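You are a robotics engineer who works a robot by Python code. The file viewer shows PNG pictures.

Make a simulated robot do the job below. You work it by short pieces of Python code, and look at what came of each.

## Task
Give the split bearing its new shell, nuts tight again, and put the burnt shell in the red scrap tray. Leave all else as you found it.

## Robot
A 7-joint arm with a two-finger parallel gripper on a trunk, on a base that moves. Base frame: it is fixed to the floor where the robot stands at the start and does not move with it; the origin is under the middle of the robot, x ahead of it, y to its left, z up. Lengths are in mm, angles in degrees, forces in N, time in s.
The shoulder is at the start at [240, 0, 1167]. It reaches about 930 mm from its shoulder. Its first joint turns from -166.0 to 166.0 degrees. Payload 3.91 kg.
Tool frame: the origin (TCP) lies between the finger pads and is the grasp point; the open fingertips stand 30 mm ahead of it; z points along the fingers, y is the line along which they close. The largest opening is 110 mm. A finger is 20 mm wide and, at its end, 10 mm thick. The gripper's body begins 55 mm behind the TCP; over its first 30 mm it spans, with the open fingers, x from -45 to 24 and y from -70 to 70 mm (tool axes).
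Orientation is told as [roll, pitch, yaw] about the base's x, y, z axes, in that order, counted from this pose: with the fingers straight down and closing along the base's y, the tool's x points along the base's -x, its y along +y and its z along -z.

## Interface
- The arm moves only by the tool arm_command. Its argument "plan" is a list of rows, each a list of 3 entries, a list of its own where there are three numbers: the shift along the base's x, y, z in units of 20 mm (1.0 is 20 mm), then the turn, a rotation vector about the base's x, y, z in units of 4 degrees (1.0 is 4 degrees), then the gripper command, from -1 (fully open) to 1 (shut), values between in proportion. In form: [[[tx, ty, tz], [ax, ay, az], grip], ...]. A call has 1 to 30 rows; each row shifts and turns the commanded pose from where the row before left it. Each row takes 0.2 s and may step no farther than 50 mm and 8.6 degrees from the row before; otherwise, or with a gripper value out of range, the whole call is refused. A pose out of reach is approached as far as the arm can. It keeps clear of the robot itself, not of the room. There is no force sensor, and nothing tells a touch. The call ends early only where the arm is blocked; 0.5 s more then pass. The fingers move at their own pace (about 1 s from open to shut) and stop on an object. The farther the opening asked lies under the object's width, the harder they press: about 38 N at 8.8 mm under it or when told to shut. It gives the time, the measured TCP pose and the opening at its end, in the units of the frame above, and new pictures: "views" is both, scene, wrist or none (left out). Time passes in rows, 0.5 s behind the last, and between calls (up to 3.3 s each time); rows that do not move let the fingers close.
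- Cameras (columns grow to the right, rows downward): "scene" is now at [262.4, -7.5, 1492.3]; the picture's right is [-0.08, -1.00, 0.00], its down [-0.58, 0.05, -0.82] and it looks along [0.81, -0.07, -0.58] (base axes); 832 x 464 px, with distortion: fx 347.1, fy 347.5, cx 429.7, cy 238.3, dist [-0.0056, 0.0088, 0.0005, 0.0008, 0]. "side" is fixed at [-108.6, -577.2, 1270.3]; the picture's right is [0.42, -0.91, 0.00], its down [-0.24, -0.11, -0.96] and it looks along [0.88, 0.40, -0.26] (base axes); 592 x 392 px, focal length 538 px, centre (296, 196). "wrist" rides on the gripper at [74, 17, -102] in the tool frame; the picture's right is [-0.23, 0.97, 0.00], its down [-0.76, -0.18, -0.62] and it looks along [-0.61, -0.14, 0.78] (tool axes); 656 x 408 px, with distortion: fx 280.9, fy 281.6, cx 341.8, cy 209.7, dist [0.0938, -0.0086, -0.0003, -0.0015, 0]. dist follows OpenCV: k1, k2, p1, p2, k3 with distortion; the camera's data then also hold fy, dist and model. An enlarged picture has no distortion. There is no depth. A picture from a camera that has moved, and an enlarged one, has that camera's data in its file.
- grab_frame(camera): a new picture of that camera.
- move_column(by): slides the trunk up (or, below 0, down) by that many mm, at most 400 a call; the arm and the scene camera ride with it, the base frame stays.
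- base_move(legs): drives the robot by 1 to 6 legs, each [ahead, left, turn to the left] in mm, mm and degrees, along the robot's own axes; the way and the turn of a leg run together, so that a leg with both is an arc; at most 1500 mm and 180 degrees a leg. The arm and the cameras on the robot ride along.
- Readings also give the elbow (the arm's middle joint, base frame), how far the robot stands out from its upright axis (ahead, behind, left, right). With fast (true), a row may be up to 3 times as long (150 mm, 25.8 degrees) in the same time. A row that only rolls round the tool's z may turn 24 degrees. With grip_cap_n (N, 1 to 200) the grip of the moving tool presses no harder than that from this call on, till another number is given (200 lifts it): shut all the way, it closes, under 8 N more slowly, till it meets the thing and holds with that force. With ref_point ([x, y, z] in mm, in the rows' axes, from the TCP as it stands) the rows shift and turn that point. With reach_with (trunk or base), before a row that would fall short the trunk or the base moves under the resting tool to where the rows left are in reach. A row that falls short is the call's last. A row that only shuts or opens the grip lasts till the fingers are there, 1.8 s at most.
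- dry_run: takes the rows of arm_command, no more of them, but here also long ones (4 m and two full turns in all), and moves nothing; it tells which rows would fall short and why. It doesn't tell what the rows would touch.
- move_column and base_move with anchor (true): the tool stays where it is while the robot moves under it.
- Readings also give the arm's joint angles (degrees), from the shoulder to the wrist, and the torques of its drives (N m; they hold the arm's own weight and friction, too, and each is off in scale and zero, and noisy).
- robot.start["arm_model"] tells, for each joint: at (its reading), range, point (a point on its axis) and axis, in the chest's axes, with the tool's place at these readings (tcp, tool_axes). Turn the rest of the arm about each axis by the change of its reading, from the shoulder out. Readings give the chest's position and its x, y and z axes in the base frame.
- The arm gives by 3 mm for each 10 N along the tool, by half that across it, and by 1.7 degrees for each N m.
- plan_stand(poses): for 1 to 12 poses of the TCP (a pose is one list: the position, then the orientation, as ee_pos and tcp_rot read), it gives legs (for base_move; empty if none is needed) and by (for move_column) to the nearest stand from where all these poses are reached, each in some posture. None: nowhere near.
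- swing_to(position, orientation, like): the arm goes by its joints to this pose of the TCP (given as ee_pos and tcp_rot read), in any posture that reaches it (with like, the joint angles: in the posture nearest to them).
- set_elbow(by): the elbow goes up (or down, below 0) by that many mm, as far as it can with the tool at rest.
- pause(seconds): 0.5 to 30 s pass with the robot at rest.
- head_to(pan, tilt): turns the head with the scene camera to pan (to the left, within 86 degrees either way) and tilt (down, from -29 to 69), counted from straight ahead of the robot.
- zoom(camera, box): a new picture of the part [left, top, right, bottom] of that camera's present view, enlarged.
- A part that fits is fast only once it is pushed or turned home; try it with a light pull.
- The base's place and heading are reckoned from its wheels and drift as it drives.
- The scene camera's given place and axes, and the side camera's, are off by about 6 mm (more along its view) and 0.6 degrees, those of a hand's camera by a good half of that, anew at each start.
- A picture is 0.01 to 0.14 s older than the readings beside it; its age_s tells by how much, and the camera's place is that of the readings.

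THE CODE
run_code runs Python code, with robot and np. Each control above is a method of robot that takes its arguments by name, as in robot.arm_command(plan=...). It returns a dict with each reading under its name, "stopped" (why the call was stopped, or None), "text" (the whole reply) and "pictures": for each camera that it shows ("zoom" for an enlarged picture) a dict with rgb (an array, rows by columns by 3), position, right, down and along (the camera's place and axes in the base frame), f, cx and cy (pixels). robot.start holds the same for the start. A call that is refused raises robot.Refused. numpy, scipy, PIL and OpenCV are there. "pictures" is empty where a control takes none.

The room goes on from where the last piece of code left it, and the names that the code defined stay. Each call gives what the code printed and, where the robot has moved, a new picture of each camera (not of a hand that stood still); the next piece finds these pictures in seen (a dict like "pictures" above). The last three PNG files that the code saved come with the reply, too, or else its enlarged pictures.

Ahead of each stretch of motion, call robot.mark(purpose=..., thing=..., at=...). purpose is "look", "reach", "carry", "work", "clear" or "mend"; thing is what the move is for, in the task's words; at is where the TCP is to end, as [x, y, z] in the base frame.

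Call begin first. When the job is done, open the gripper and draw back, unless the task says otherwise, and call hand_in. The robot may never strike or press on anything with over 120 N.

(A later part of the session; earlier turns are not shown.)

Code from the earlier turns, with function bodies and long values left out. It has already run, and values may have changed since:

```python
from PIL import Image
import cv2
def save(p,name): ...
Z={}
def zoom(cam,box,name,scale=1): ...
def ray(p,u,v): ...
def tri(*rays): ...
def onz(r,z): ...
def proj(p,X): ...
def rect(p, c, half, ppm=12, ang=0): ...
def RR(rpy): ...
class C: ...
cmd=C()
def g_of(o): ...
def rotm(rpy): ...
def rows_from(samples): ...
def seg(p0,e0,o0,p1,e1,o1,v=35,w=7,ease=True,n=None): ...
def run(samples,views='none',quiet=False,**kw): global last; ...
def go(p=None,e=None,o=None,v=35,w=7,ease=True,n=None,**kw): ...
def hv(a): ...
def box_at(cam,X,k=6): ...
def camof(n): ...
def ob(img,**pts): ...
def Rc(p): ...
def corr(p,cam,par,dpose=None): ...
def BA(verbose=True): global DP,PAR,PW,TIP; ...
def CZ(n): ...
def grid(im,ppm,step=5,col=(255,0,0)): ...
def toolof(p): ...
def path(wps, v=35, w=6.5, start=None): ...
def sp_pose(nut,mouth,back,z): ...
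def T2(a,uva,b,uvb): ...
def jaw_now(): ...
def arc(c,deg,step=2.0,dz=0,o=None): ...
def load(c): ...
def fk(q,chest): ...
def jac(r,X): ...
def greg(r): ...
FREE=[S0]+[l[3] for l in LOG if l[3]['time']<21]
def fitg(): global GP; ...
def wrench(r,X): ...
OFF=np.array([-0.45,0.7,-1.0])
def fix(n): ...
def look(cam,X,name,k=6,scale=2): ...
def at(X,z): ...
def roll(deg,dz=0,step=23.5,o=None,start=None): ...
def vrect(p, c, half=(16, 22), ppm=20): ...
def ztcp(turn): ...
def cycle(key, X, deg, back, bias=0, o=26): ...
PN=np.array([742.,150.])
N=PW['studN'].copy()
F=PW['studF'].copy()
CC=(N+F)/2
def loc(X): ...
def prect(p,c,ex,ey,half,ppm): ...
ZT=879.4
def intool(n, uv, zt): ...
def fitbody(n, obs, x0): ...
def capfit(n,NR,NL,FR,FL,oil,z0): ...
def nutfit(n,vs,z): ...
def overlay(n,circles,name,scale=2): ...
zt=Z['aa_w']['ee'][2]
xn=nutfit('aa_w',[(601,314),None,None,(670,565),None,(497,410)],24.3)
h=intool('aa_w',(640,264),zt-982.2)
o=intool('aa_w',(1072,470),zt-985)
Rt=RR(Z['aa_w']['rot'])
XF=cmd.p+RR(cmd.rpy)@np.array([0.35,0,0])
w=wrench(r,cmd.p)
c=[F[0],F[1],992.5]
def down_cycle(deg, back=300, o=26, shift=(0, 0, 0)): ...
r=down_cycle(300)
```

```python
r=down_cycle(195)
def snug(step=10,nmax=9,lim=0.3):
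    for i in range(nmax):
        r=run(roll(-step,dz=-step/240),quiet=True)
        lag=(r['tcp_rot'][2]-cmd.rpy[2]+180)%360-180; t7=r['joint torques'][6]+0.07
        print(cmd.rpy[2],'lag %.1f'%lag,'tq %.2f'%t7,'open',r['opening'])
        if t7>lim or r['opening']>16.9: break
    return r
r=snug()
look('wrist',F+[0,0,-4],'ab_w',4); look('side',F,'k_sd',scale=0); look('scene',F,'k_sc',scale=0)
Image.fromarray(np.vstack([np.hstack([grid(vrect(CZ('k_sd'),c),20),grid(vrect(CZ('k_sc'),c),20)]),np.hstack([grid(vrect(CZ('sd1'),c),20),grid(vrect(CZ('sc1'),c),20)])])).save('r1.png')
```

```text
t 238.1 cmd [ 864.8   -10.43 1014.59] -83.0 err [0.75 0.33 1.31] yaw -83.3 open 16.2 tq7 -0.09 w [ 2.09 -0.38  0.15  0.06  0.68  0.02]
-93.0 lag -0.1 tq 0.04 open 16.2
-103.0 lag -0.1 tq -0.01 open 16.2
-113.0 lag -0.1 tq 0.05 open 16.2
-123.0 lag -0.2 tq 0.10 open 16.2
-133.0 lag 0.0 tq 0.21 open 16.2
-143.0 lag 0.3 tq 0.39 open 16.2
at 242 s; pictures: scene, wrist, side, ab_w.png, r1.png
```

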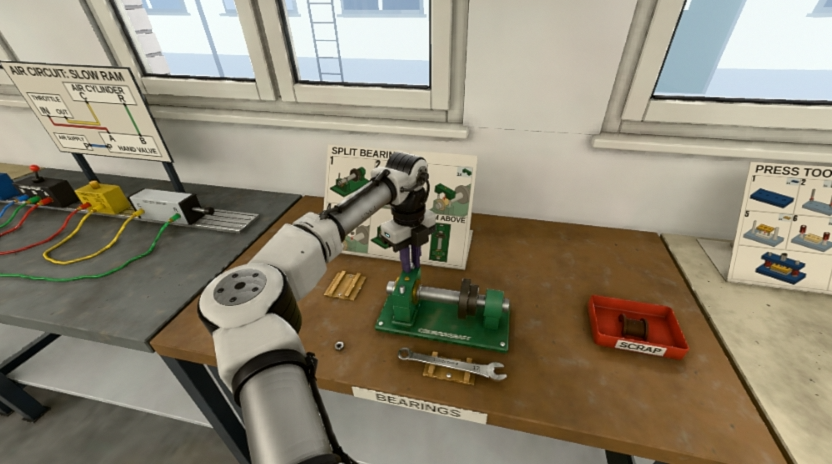

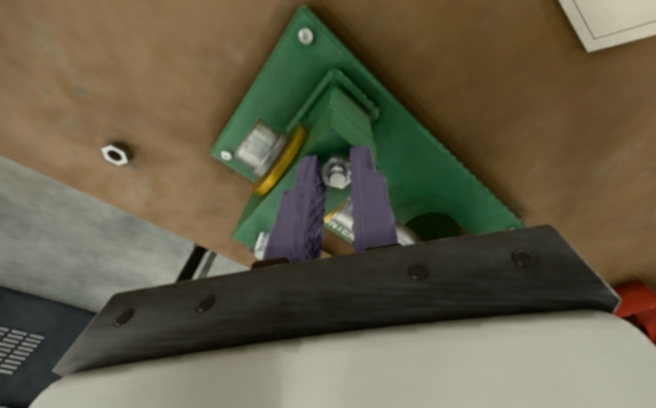

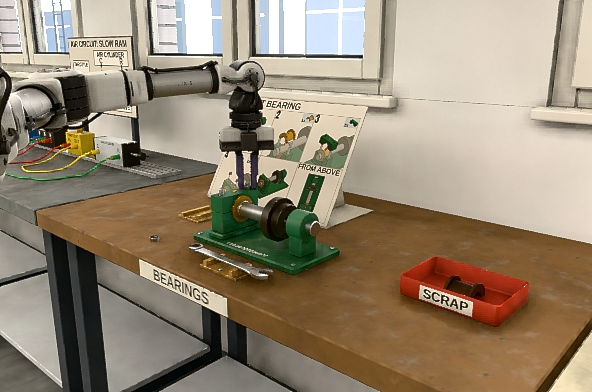

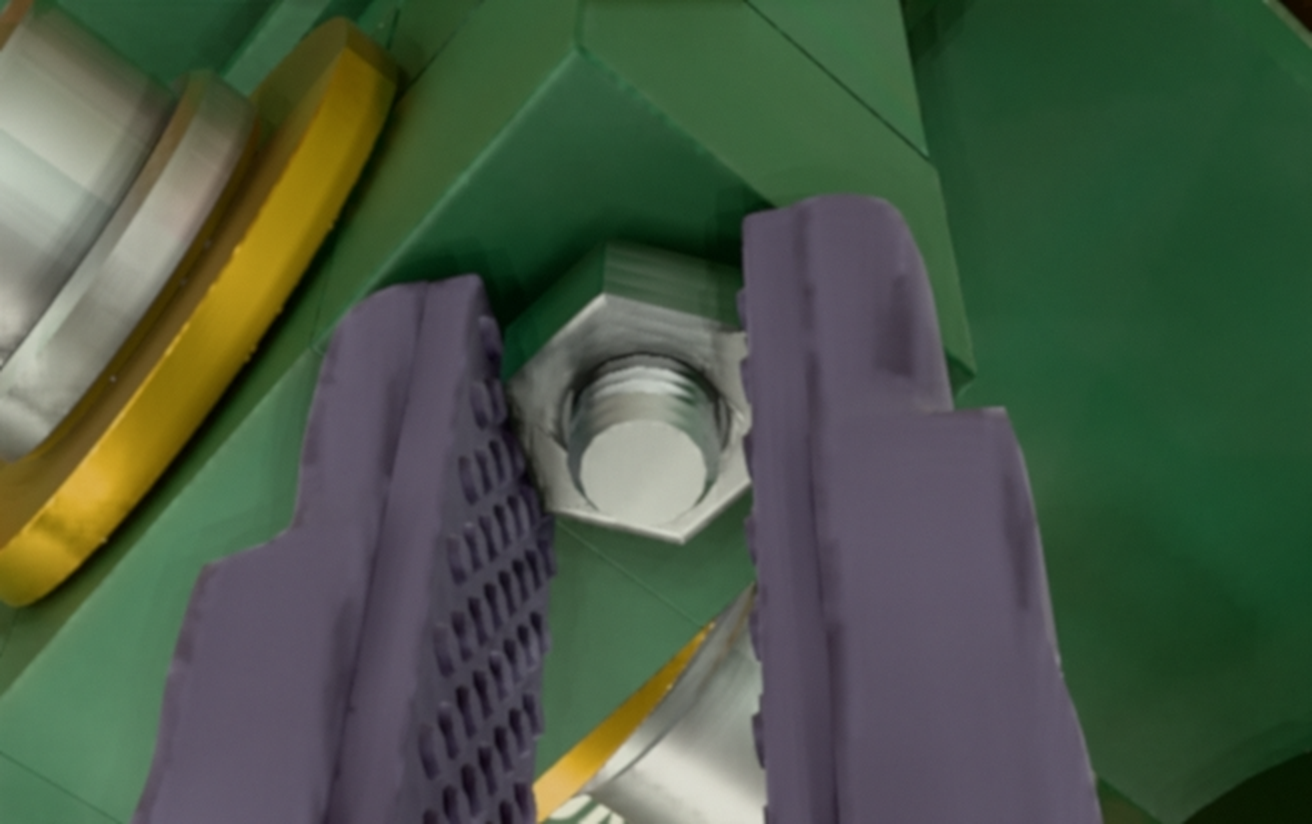

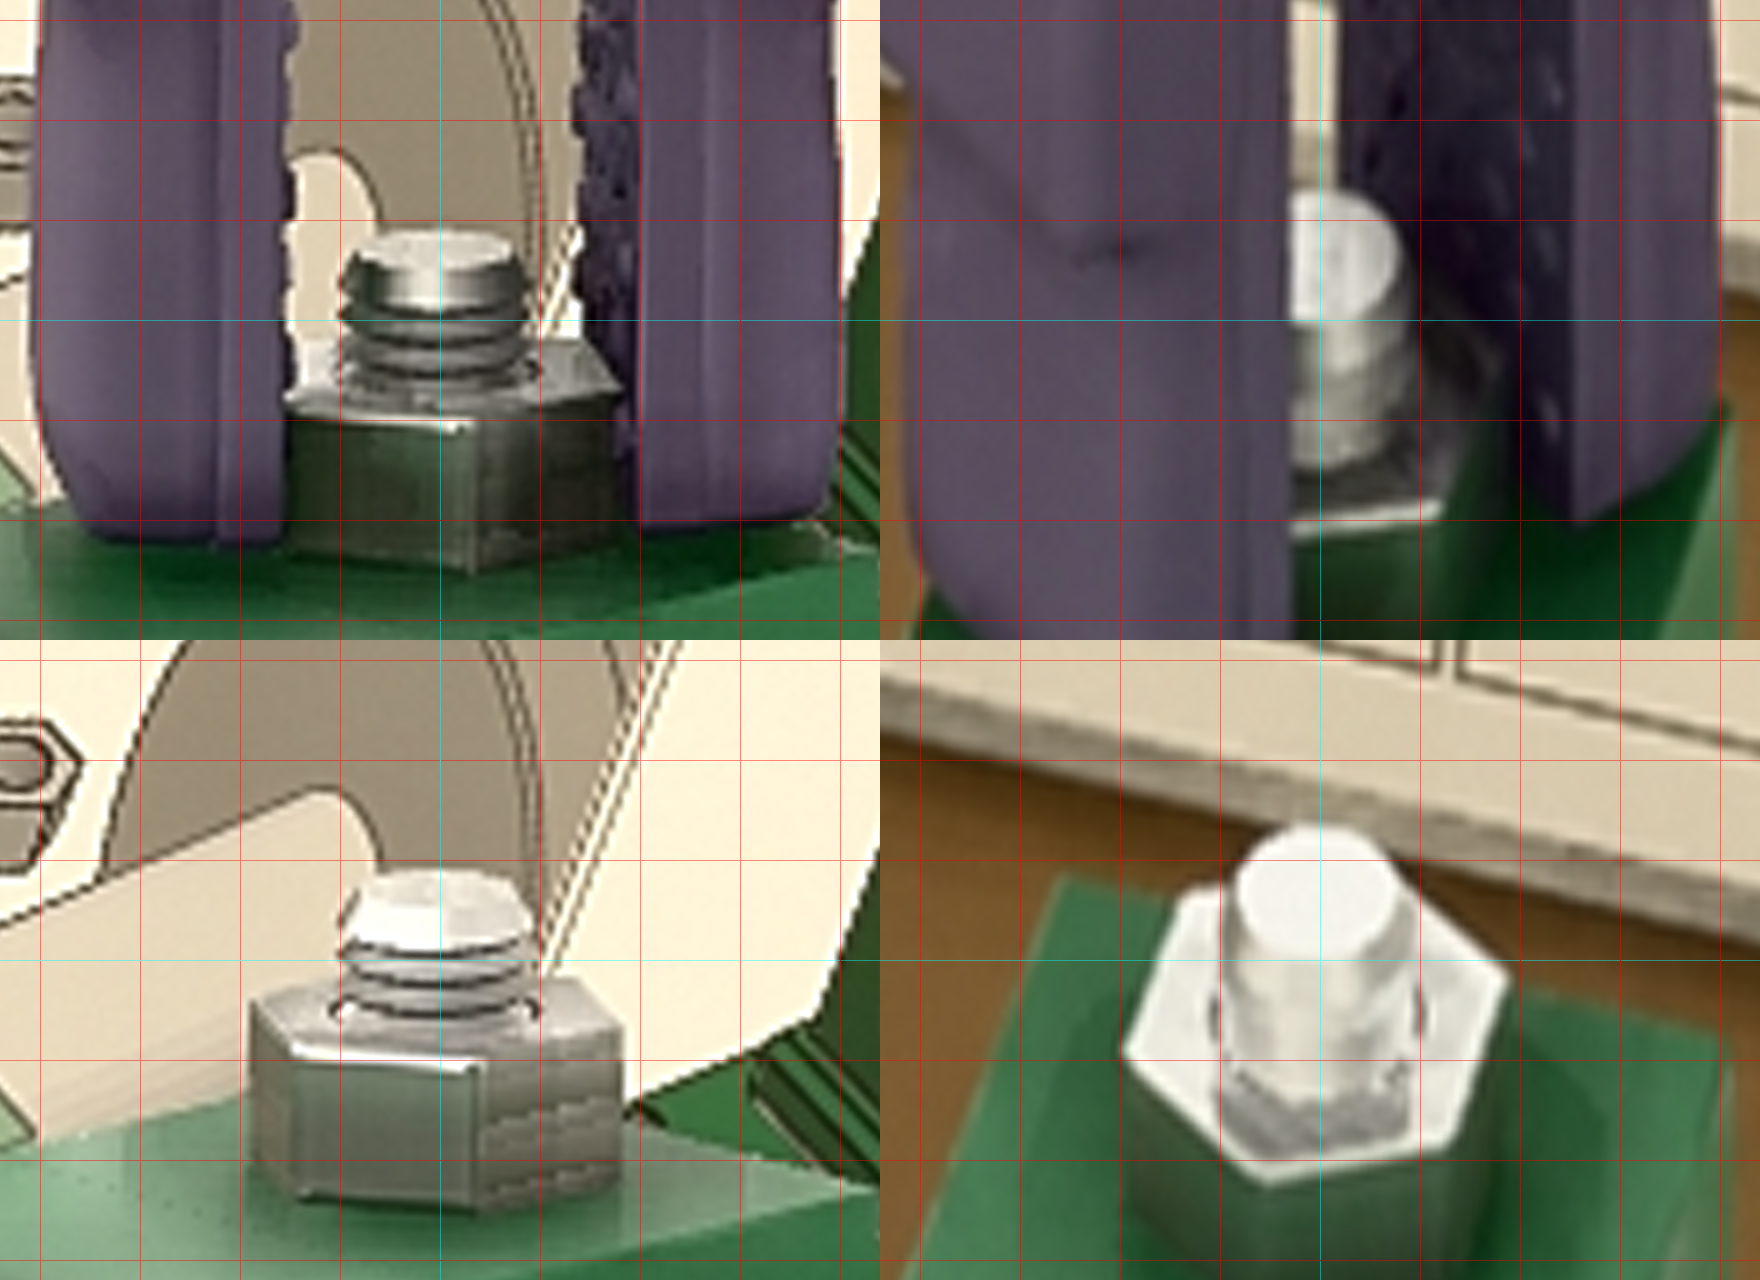

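```python
print(nutfit('ab_w',[(604,293),None,None,(681,544),None,(509,386)],24.3))
ims=[]
for i in range(3):
    r=run(roll(-4),quiet=True)
    lag=(r['tcp_rot'][2]-cmd.rpy[2]+180)%360-180; t7=r['joint torques'][6]+0.07
    print(cmd.rpy[2],'lag %.1f'%lag,'tq %.2f'%t7,'open',r['opening'])
    look('wrist',F+[0,0,-4],'ac_w%d'%i,5,scale=0)
    ims.append(grid(rect(corr(Z['ac_w%d'%i],'wrist',PAR),[F[0],F[1],990.3],14,20,13),20))
    if t7>0.75 or r['opening']>17.2: break
ims=[grid(rect(corr(Z['ab_w'],'wrist',PAR),[F[0],F[1],990.3],14,20,13),20)]+ims
Image.fromarray(np.vstack([np.hstack(ims[:2]),np.hstack((ims[2:]+[ims[0]*0]*2)[:2])])).save('r1.png')
```

```text
[-0.26  0.15 -0.64 98.19]
-147.0 lag 0.6 tq 0.45 open 16.3
-151.0 lag 0.7 tq 0.53 open 16.3
-155.0 lag 0.6 tq 0.49 open 17.0
at 244 s; pictures: scene, wrist, side, r1.png
```

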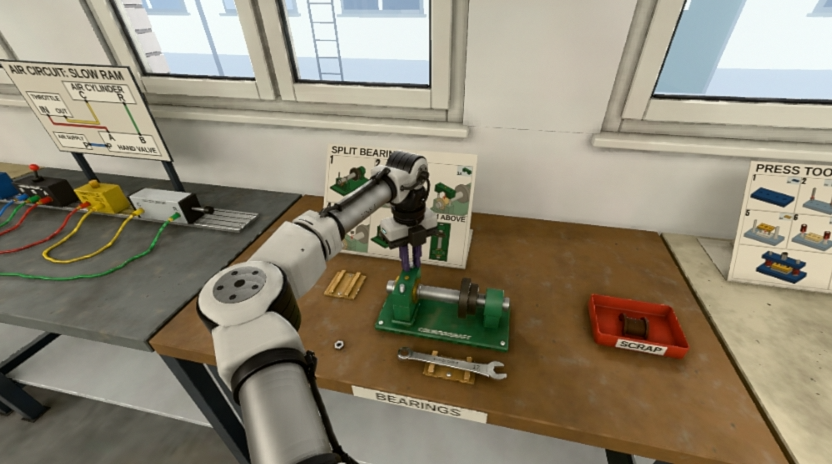

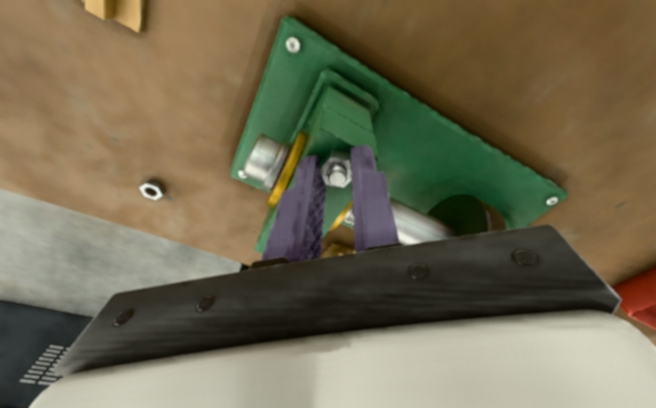

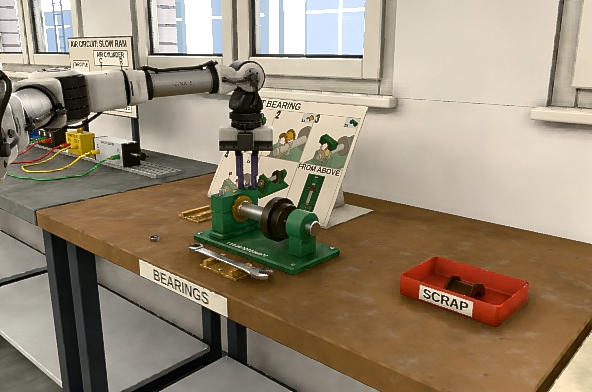

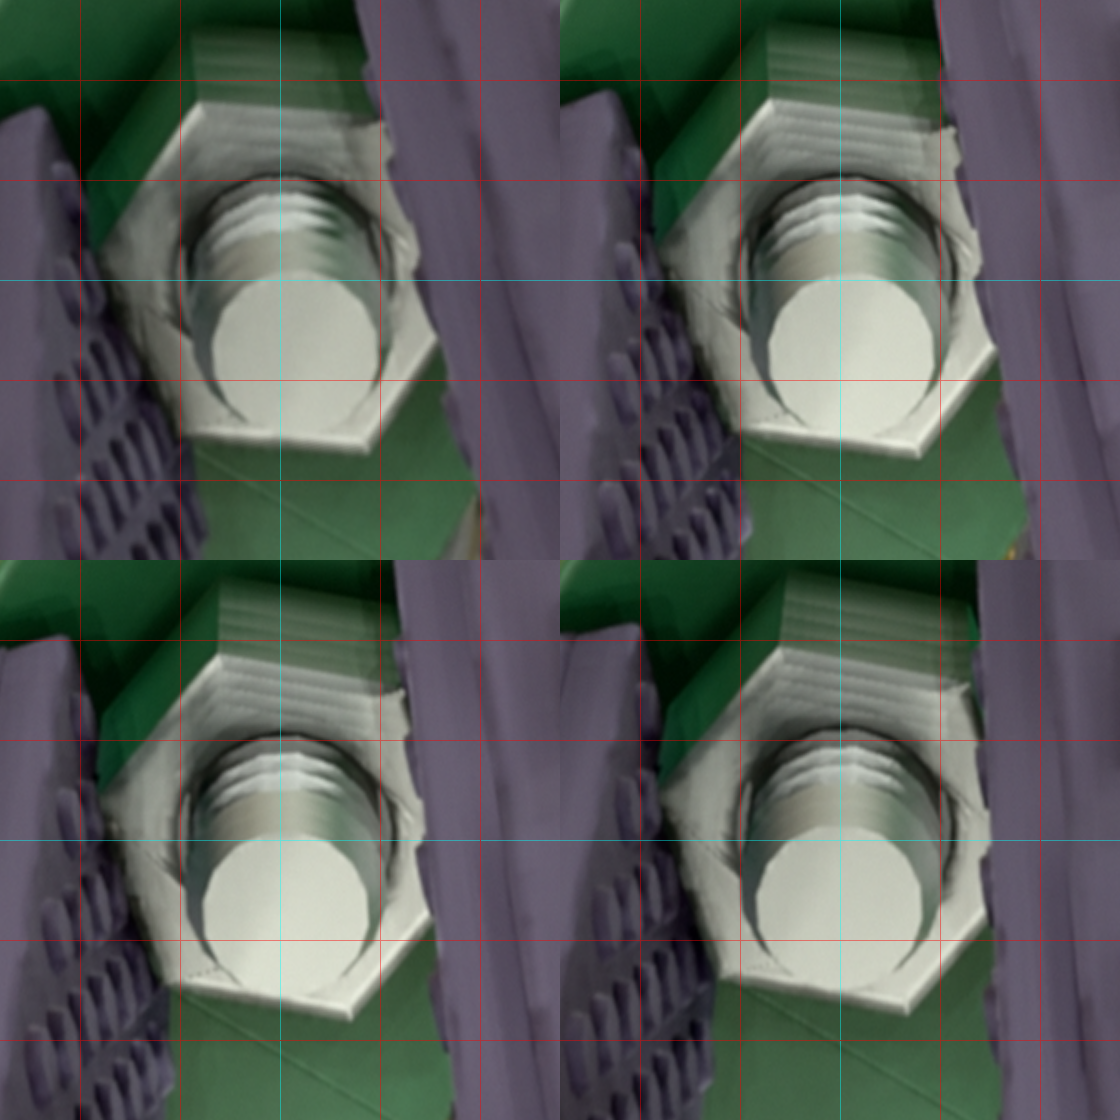

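```python
robot.mark(purpose='clear',thing='far nut',at=list(cmd.p+[0,0,22]))
r=go(o=28,n=1,quiet=True)
look('wrist',F+[0,0,-4],'Fsnug_w',5,scale=0)
robot.mark(purpose='reach',thing='near nut',at=[PN[0],PN[1],ZT+31.3])
s=seg(cmd.p,cmd.rpy,28,cmd.p+[0,0,20],cmd.rpy,28,n=2,ease=False)
s+=path([([845,25,1045],[0,0,-132],28),([760,135,1000],[0,0,-72],28),(at(PN,ZT+62),[0,0,-46],28,25),(at(PN,ZT+46),[0,0,-45],28,12)],start=s[-1],w=7.2)
print(np.array([np.append(x[0],x[1][2]) for x in s]))
r=run(s); FREE.append(r); fitg()
look('wrist',[PN[0],PN[1],890],'z_w',4); look('scene',CC,'ad_sc',6);
```

```text
[[ 864.8   -10.43 1024.34 -155.  ]
 [ 864.8   -10.43 1034.34 -155.  ]
 [ 861.38   -3.59 1037.84 -150.35]
 [ 857.24    4.19 1041.1  -145.16]
 [ 852.31   12.91 1043.65 -139.51]
 [ 846.49   22.61 1044.95 -133.46]
 [ 839.39   33.7  1044.58 -127.06]
 [ 830.45   46.83 1042.77 -120.38]
 [ 820.01   61.47 1039.52 -113.48]
 [ 808.61   76.88 1034.94 -106.43]
 [ 796.85   92.21 1029.18  -99.29]
 [ 785.38  106.59 1022.43  -92.11]
 [ 774.88  119.14 1014.95  -84.97]
 [ 765.97  129.07 1006.99  -77.92]
 [ 759.13  135.78  998.74  -70.99]
 [ 753.    141.    986.35  -63.02]
 [ 747.57  145.36  970.64  -55.04]
 [ 743.84  148.25  955.25  -48.96]
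 [ 742.45  149.3   942.85  -46.04]
 [ 742.45  149.3   933.75  -45.28]
 [ 742.45  149.3   926.4   -45.  ]]
t 249.3 cmd [742.45 149.3  926.4 ] [  0.   0. -45.] err [-0.05 -0.4   0.4 ] [ 0.21 -0.07 -0.1 ] open 28.0 j7 12.5 tq [-1.01, 15.43, -7.3, 1.54, 0.09, 0.17, -0.01]
at 249 s; pictures: scene, wrist, side, z_w.png, ad_sc.png
```

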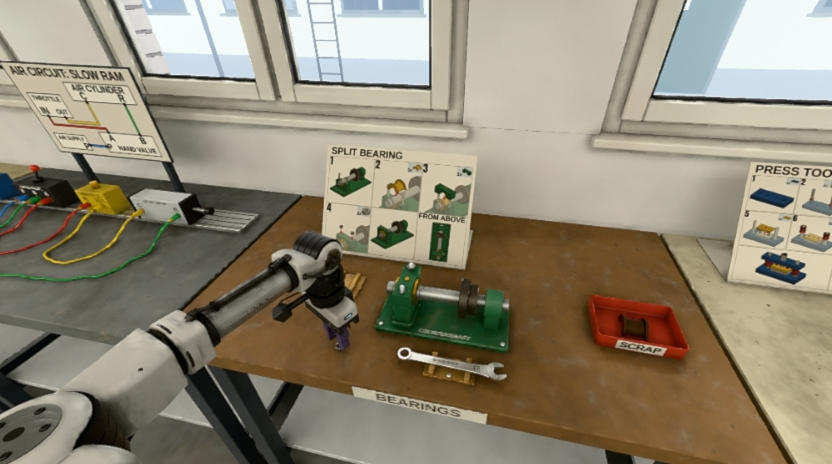

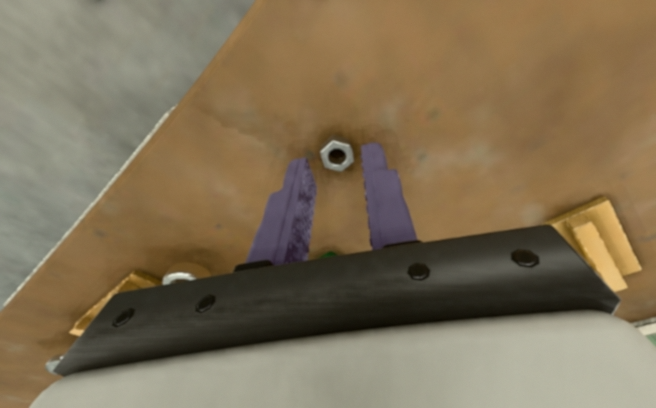

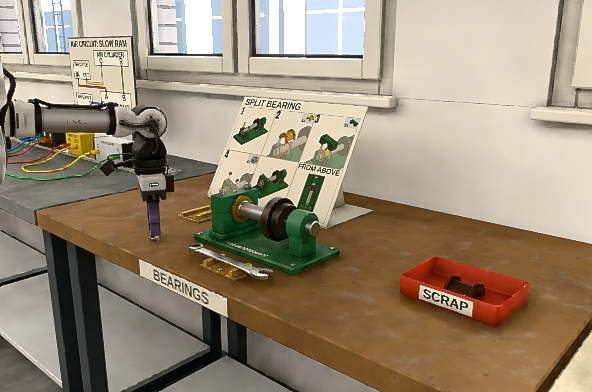

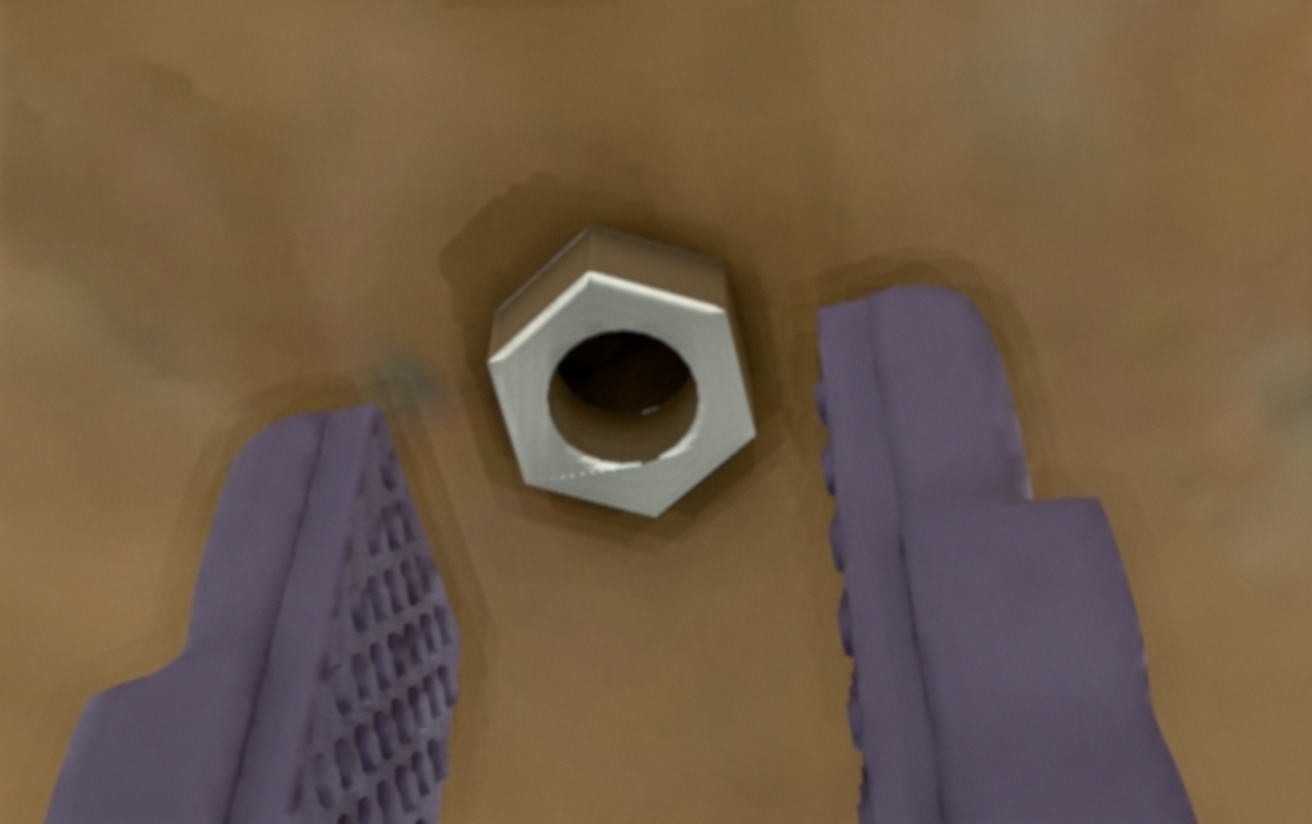

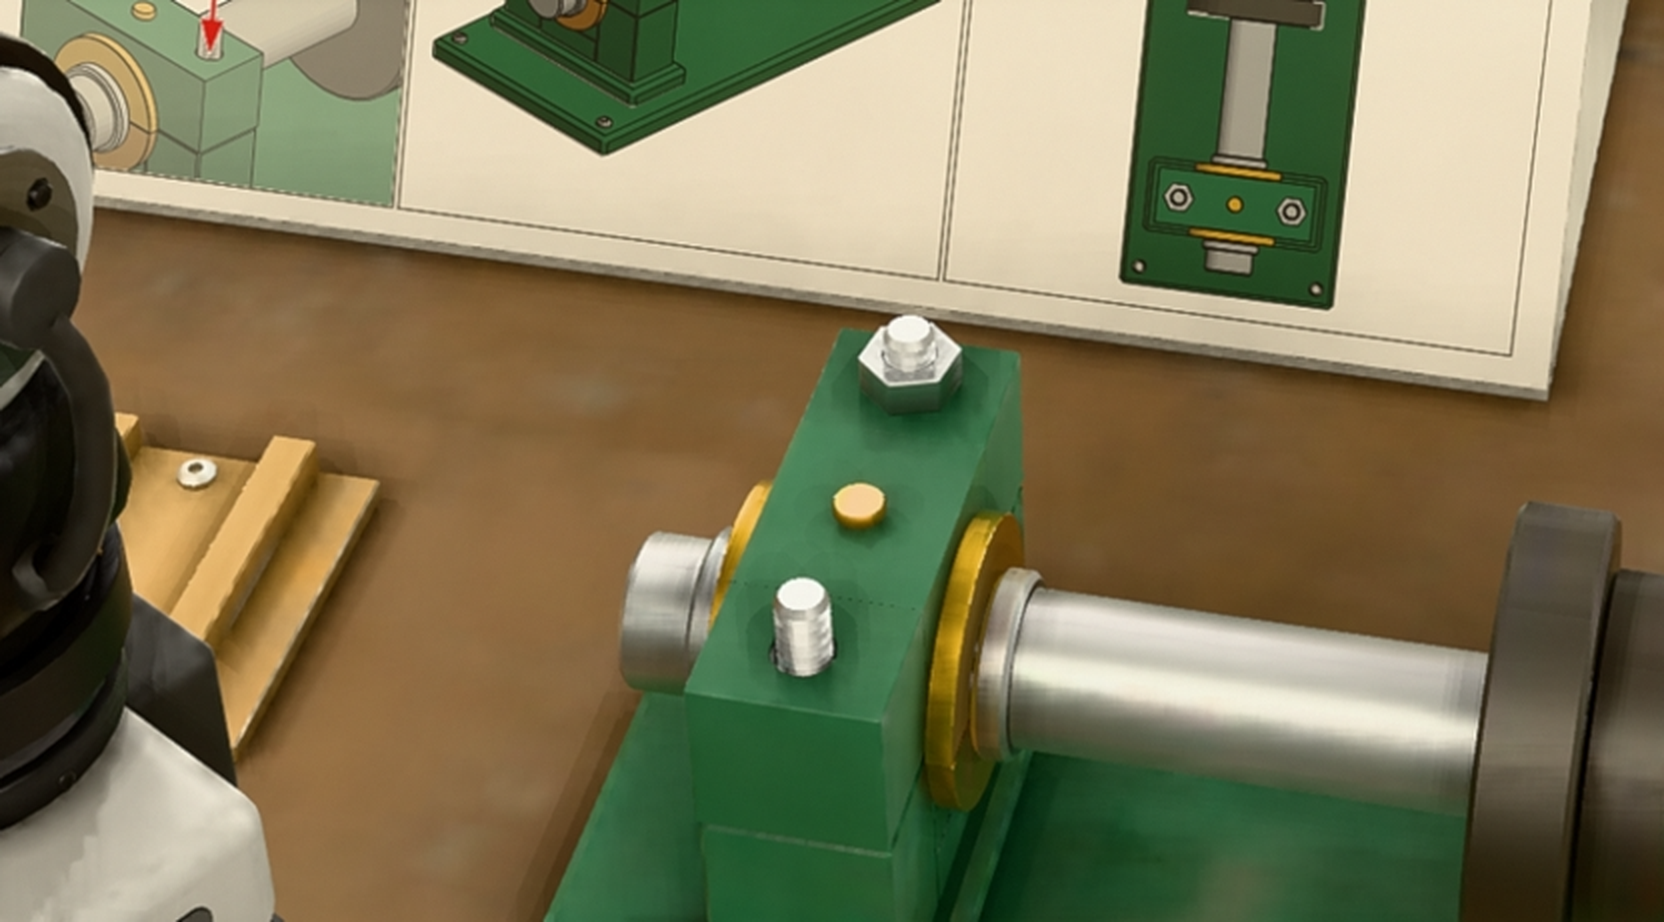

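```python
xn=nutfit('z_w',[(591,271),(724,309),(756,436),(654,518),(526,484),(488,361)],38.6); print(xn)
assert np.abs(xn[:2]).max()<2.5
r=go(cmd.p+RR(cmd.rpy)@np.array([xn[0]-0.1,xn[1]-0.2,15.2]),cmd.rpy-[0,0,xn[2]],n=3,o=26); print(wrench(r,cmd.p))
r=go(o=0,n=1)
robot.mark(purpose='carry',thing='near nut onto its stud',at=[N[0],N[1],1020])
s=seg(cmd.p,cmd.rpy,0,cmd.p+[0,0,14],cmd.rpy,0,n=2,ease=False)
s+=path([([752,120,1010],[0,0,5],0,28),(at(N+[-10,26,0],1048),[0,0,58],0,28),(at(N+[0,1,0],1040),[0,0,75],0,14),(at(N,1031),[0,0,75],0,6)],start=s[-1],w=7.2)
r=run(s); print(wrench(r,cmd.p))
look('scene',N,'aa_sc',6,scale=1); look('side',N,'aa_sd',6); look('wrist',N+[0,0,5],'aa_w',4);
```

```text
[ 2.06 -0.12  0.04 99.4 ]
t 250.4 cmd [740.84 150.46 911.2 ] [  0.     0.   -45.04] err [-1.54  0.34  0.7 ] [ 0.07 -0.07 -0.06] open 25.9 j7 12.6 tq [-0.48, 16.21, -7.79, 1.57, -0.05, 0.04, -0.09]
[-0.98 -0.35  0.64  0.06 -0.11  0.03]
t 251.2 cmd [740.84 150.46 911.2 ] [  0.     0.   -45.04] err [-1.54  0.34  0.8 ] [ 0.07 -0.07 -0.06] open 15.9 j7 12.6 tq [-0.49, 15.92, -7.62, 1.2, -0.02, 0.09, -0.07]
t 256.1 cmd [ 794.16   11.11 1032.  ] [ 0.  0. 75.] err [-0.26  1.59  0.2 ] [-0.12 -0.07 -0.1 ] open 15.9 j7 -117.7 tq [-0.7, 16.3, -7.58, -0.27, 0.01, 0.13, -0.03]
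[-1.23  0.4  -0.47 -0.06 -0.25 -0.03]
at 256 s; pictures: scene, wrist, side, aa_sc.png, aa_sd.png, aa_w.png
```

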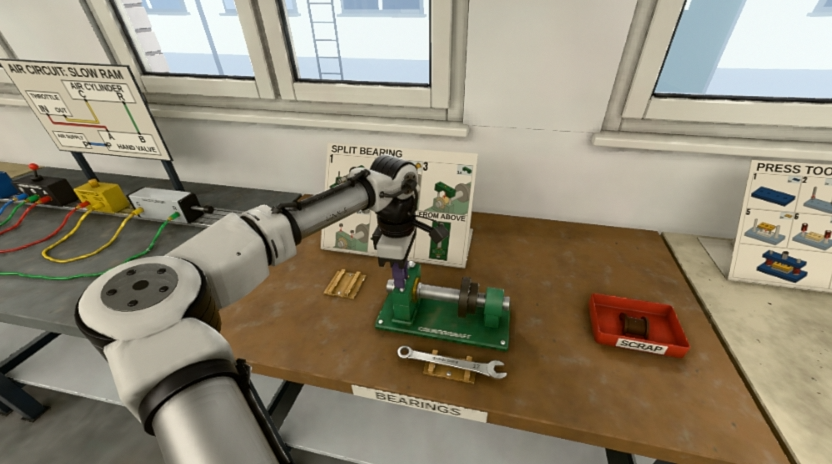

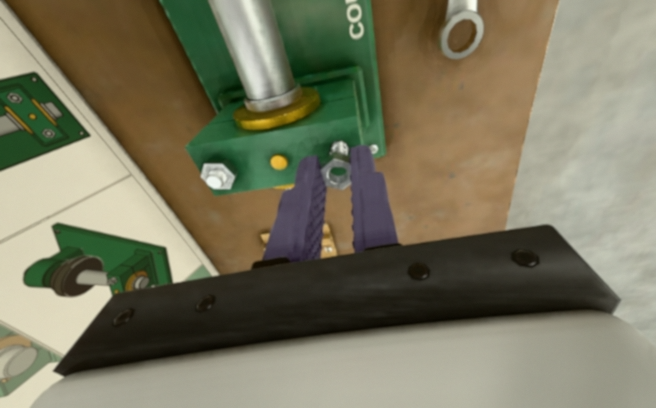

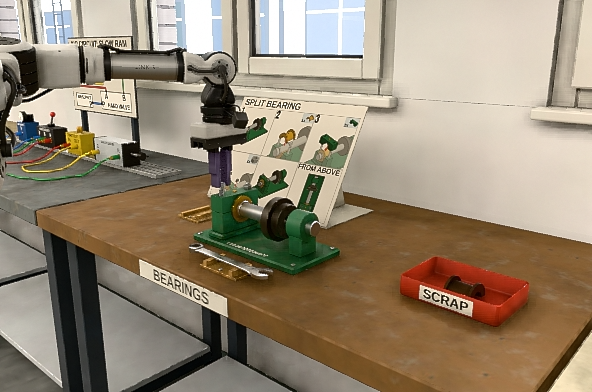

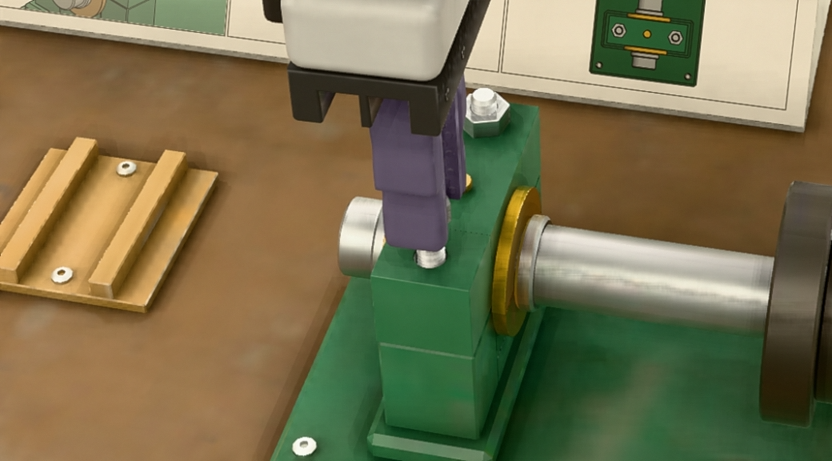

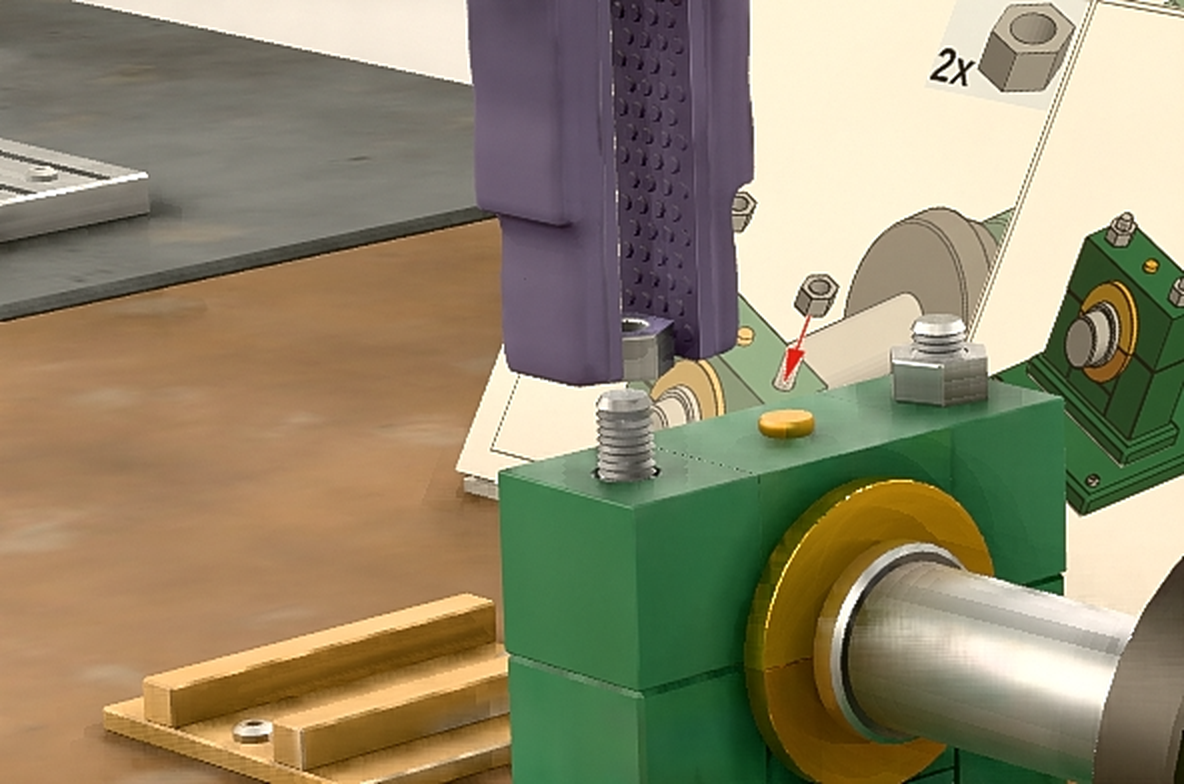

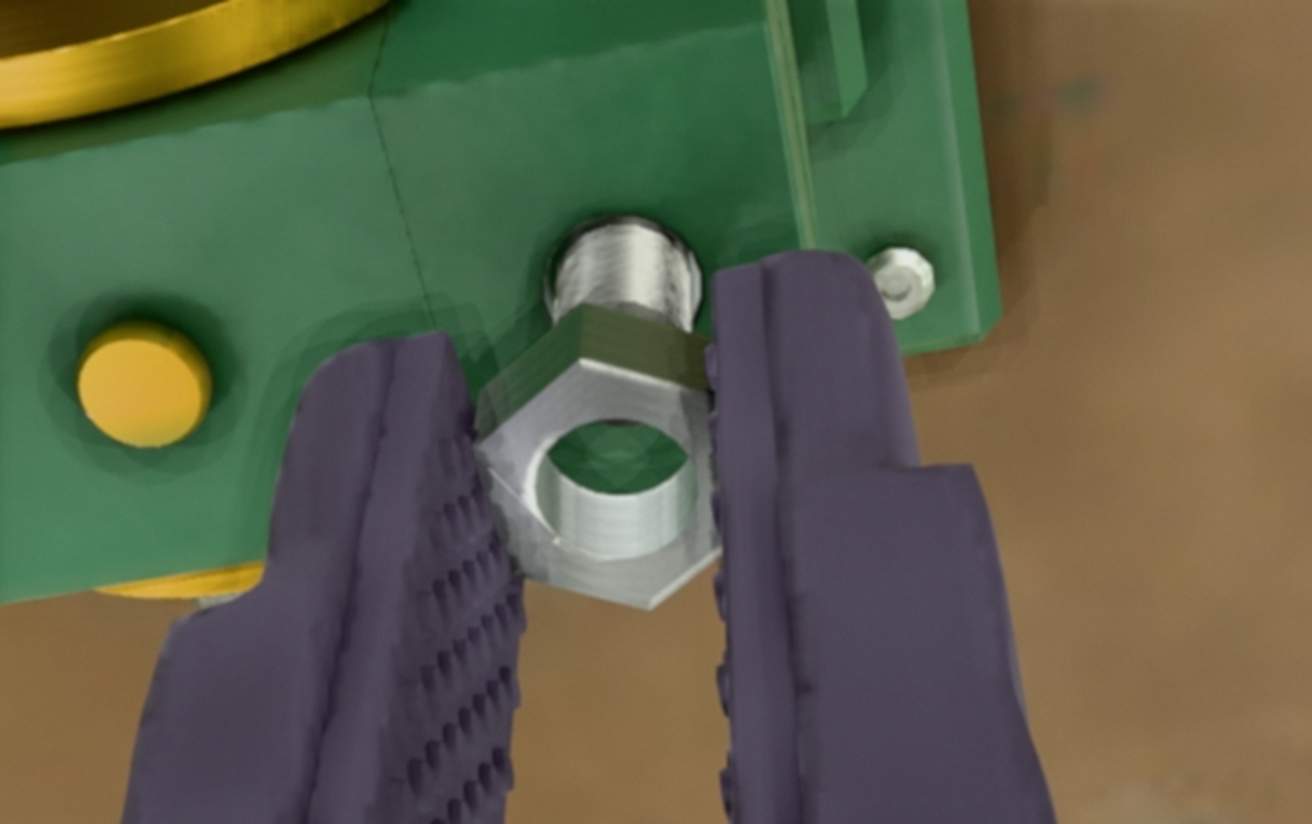

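```python
zt=Z['aa_w']['ee'][2]; Rt=RR(Z['aa_w']['rot'])
for zz in (23.5,24.3):
    xn=nutfit('aa_w',[(581,358),None,None,(650,610),None,(476,453)],zz); print(xn)
h=intool('aa_w',(623,289),zt-982.2); o=intool('aa_w',(144,390),zt-985)
print(zt,h,o-Rt.T@(CC-N)*[1,1,0])
# side camera: fingertip corner, and the nut's +x vertex and its neighbour
q=CZ('aa_sd'); ee=Z['aa_sd']['ee']
print('stud',proj(q,N)*2)
for nm,X in [('Tpp',(9.5,8.8,30)),('Tpm',(9.5,-8.8,30)),('v0 top',(xn[0]+9.81,xn[1],24.3)),('v0 bot',(xn[0]+9.81,xn[1],32.3)),('v5 top',(xn[0]+4.9,xn[1]-8.5,24.3))]:
    print(nm,proj(q,ee+Rt@np.array(X))*2)
Image.fromarray(Z['aa_sd']['rgb'][140:250,250:380]).resize((1300,1100),Image.BICUBIC).save('r1.png')
```

```text
[-0.65  0.22  0.21 98.87]
[-1.13  0.09  0.21 99.49]
1031.36 [ 0.73  0.53 49.16] [ 1.09  1.18 46.36]
stud [624.95 393.9 ]
Tpp [622.41 383.37]
Tpm [698.79 363.99]
v0 top [656.01 340.56]
v0 bot [657.6  386.02]
v5 top [673.14 327.02]
at 256 s; pictures: r1.png
```

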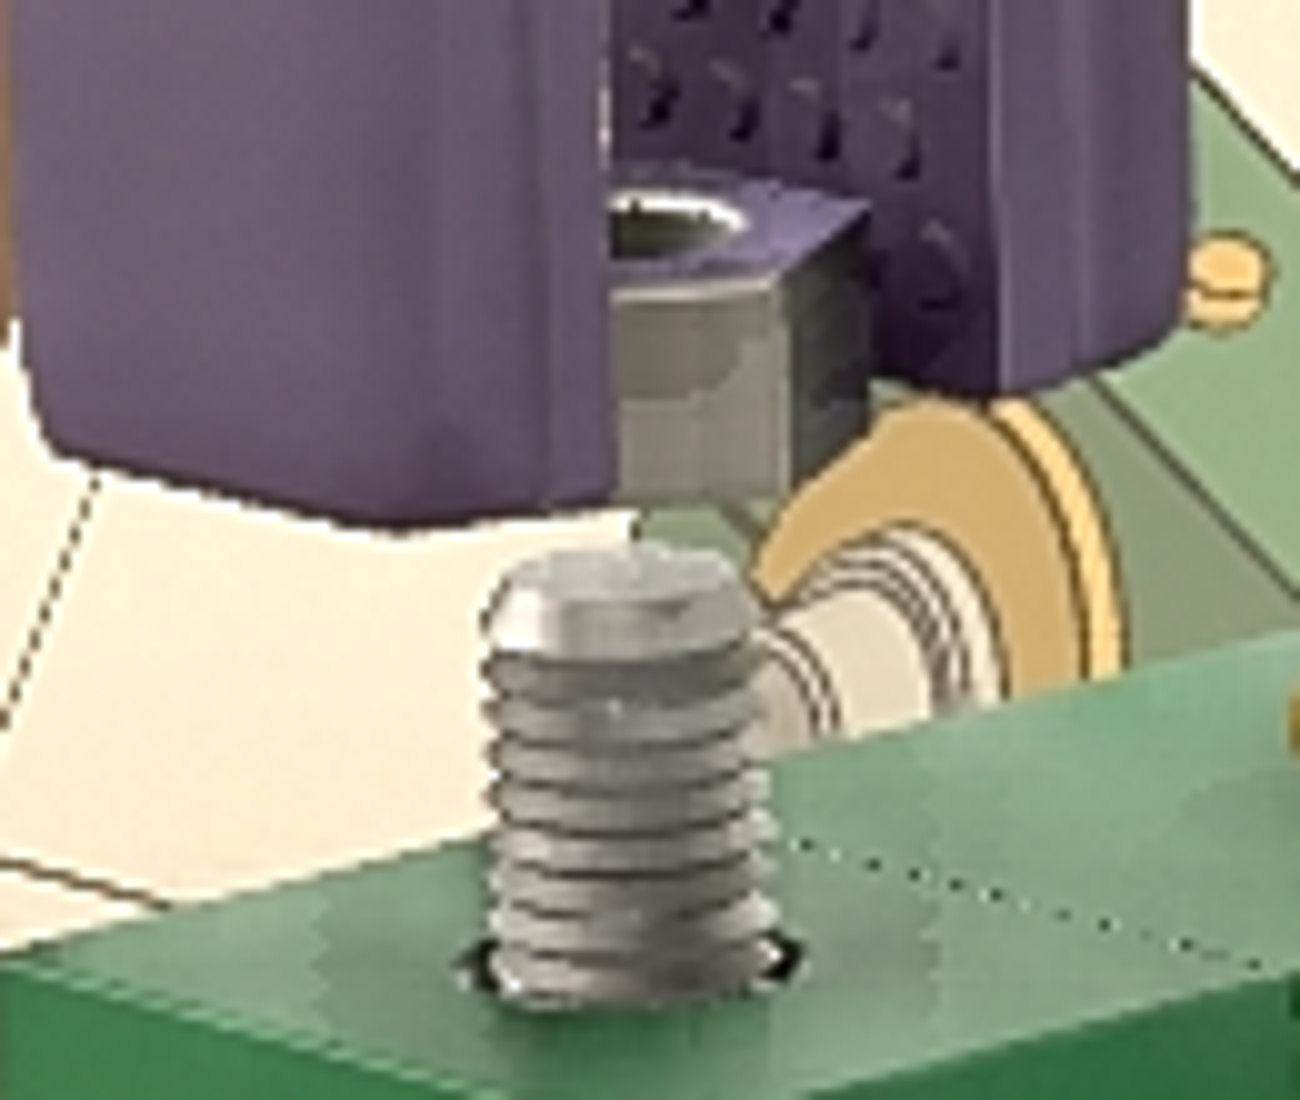

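```python
XN=cmd.p+RR(cmd.rpy)@np.array([1.45,0.25,0])
r=run(path([(XN+[0,0,-1.5],cmd.rpy,0,2),(XN+[0,0,-7.5],cmd.rpy,0,3)])); w=wrench(r,cmd.p); print(w); assert w[2]>-5
r=go(XN+[0,0,-13.0],n=3); w=wrench(r,cmd.p); print(w); assert w[2]>-12
robot.mark(purpose='work',thing='near nut: screw on',at=[N[0],N[1],1014.5])
AXN=cmd.p+RR(cmd.rpy)@np.array([-0.9,0.0,0]); print(AXN)
s=arc(AXN,-267,23); z0=cmd.p[2]
s=[(np.array([p[0],p[1],z0-1.1*(i+1)/len(s)]),e,o) for i,(p,e,o) in enumerate(s)]
try: r=run(s)
except robot.Refused as ex:
    print(ex); r=run(roll(-267,dz=-1.1))
print(wrench(r,cmd.p))
look('wrist',N+[0,0,0],'ab_w',4); look('side',N,'k_sd',scale=0); look('scene',N,'k_sc',scale=0)
c=[N[0],N[1],992.5]
Image.fromarray(np.hstack([grid(vrect(CZ('k_sd'),c),20),grid(vrect(CZ('k_sc'),c),20)])).save('r1.png')
```

```text
t 257.2 cmd [ 793.55    9.77 1024.5 ] [ 0.  0. 75.] err [-0.55  0.53  0.6 ] [-0.12 -0.07 -0.1 ] open 15.9 j7 -118.1 tq [-0.12, 16.35, -7.44, -0.68, -0.1, 0.1, -0.05]
[ 2.09 -0.59 -0.27  0.09  0.53 -0.02]
t 258.0 cmd [ 793.55    9.77 1019.  ] [ 0.  0. 75.] err [-0.95  1.43  1.  ] [-0.12 -0.07 -0.1 ] open 15.9 j7 -118.2 tq [-0.09, 15.82, -7.0, -0.92, 0.2, 0.25, -0.04]
[ 3.78 -0.6  -1.9   0.2   0.56 -0.03]
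[ 793.78   10.64 1019.  ]
t 260.8 cmd [ 794.66   10.45 1017.9 ] [   0.    0. -192.] err [-0.66  0.55  1.5 ] [ 0.2  -0.04 -0.3 ] open 15.9 j7 147.9 tq [1.03, 15.7, -7.1, 1.3, -0.33, 0.36, -0.05]
[ 1.06 -2.68 -2.15  0.15  0.33 -0.01]
at 261 s; pictures: scene, wrist, side, ab_w.png, r1.png
```

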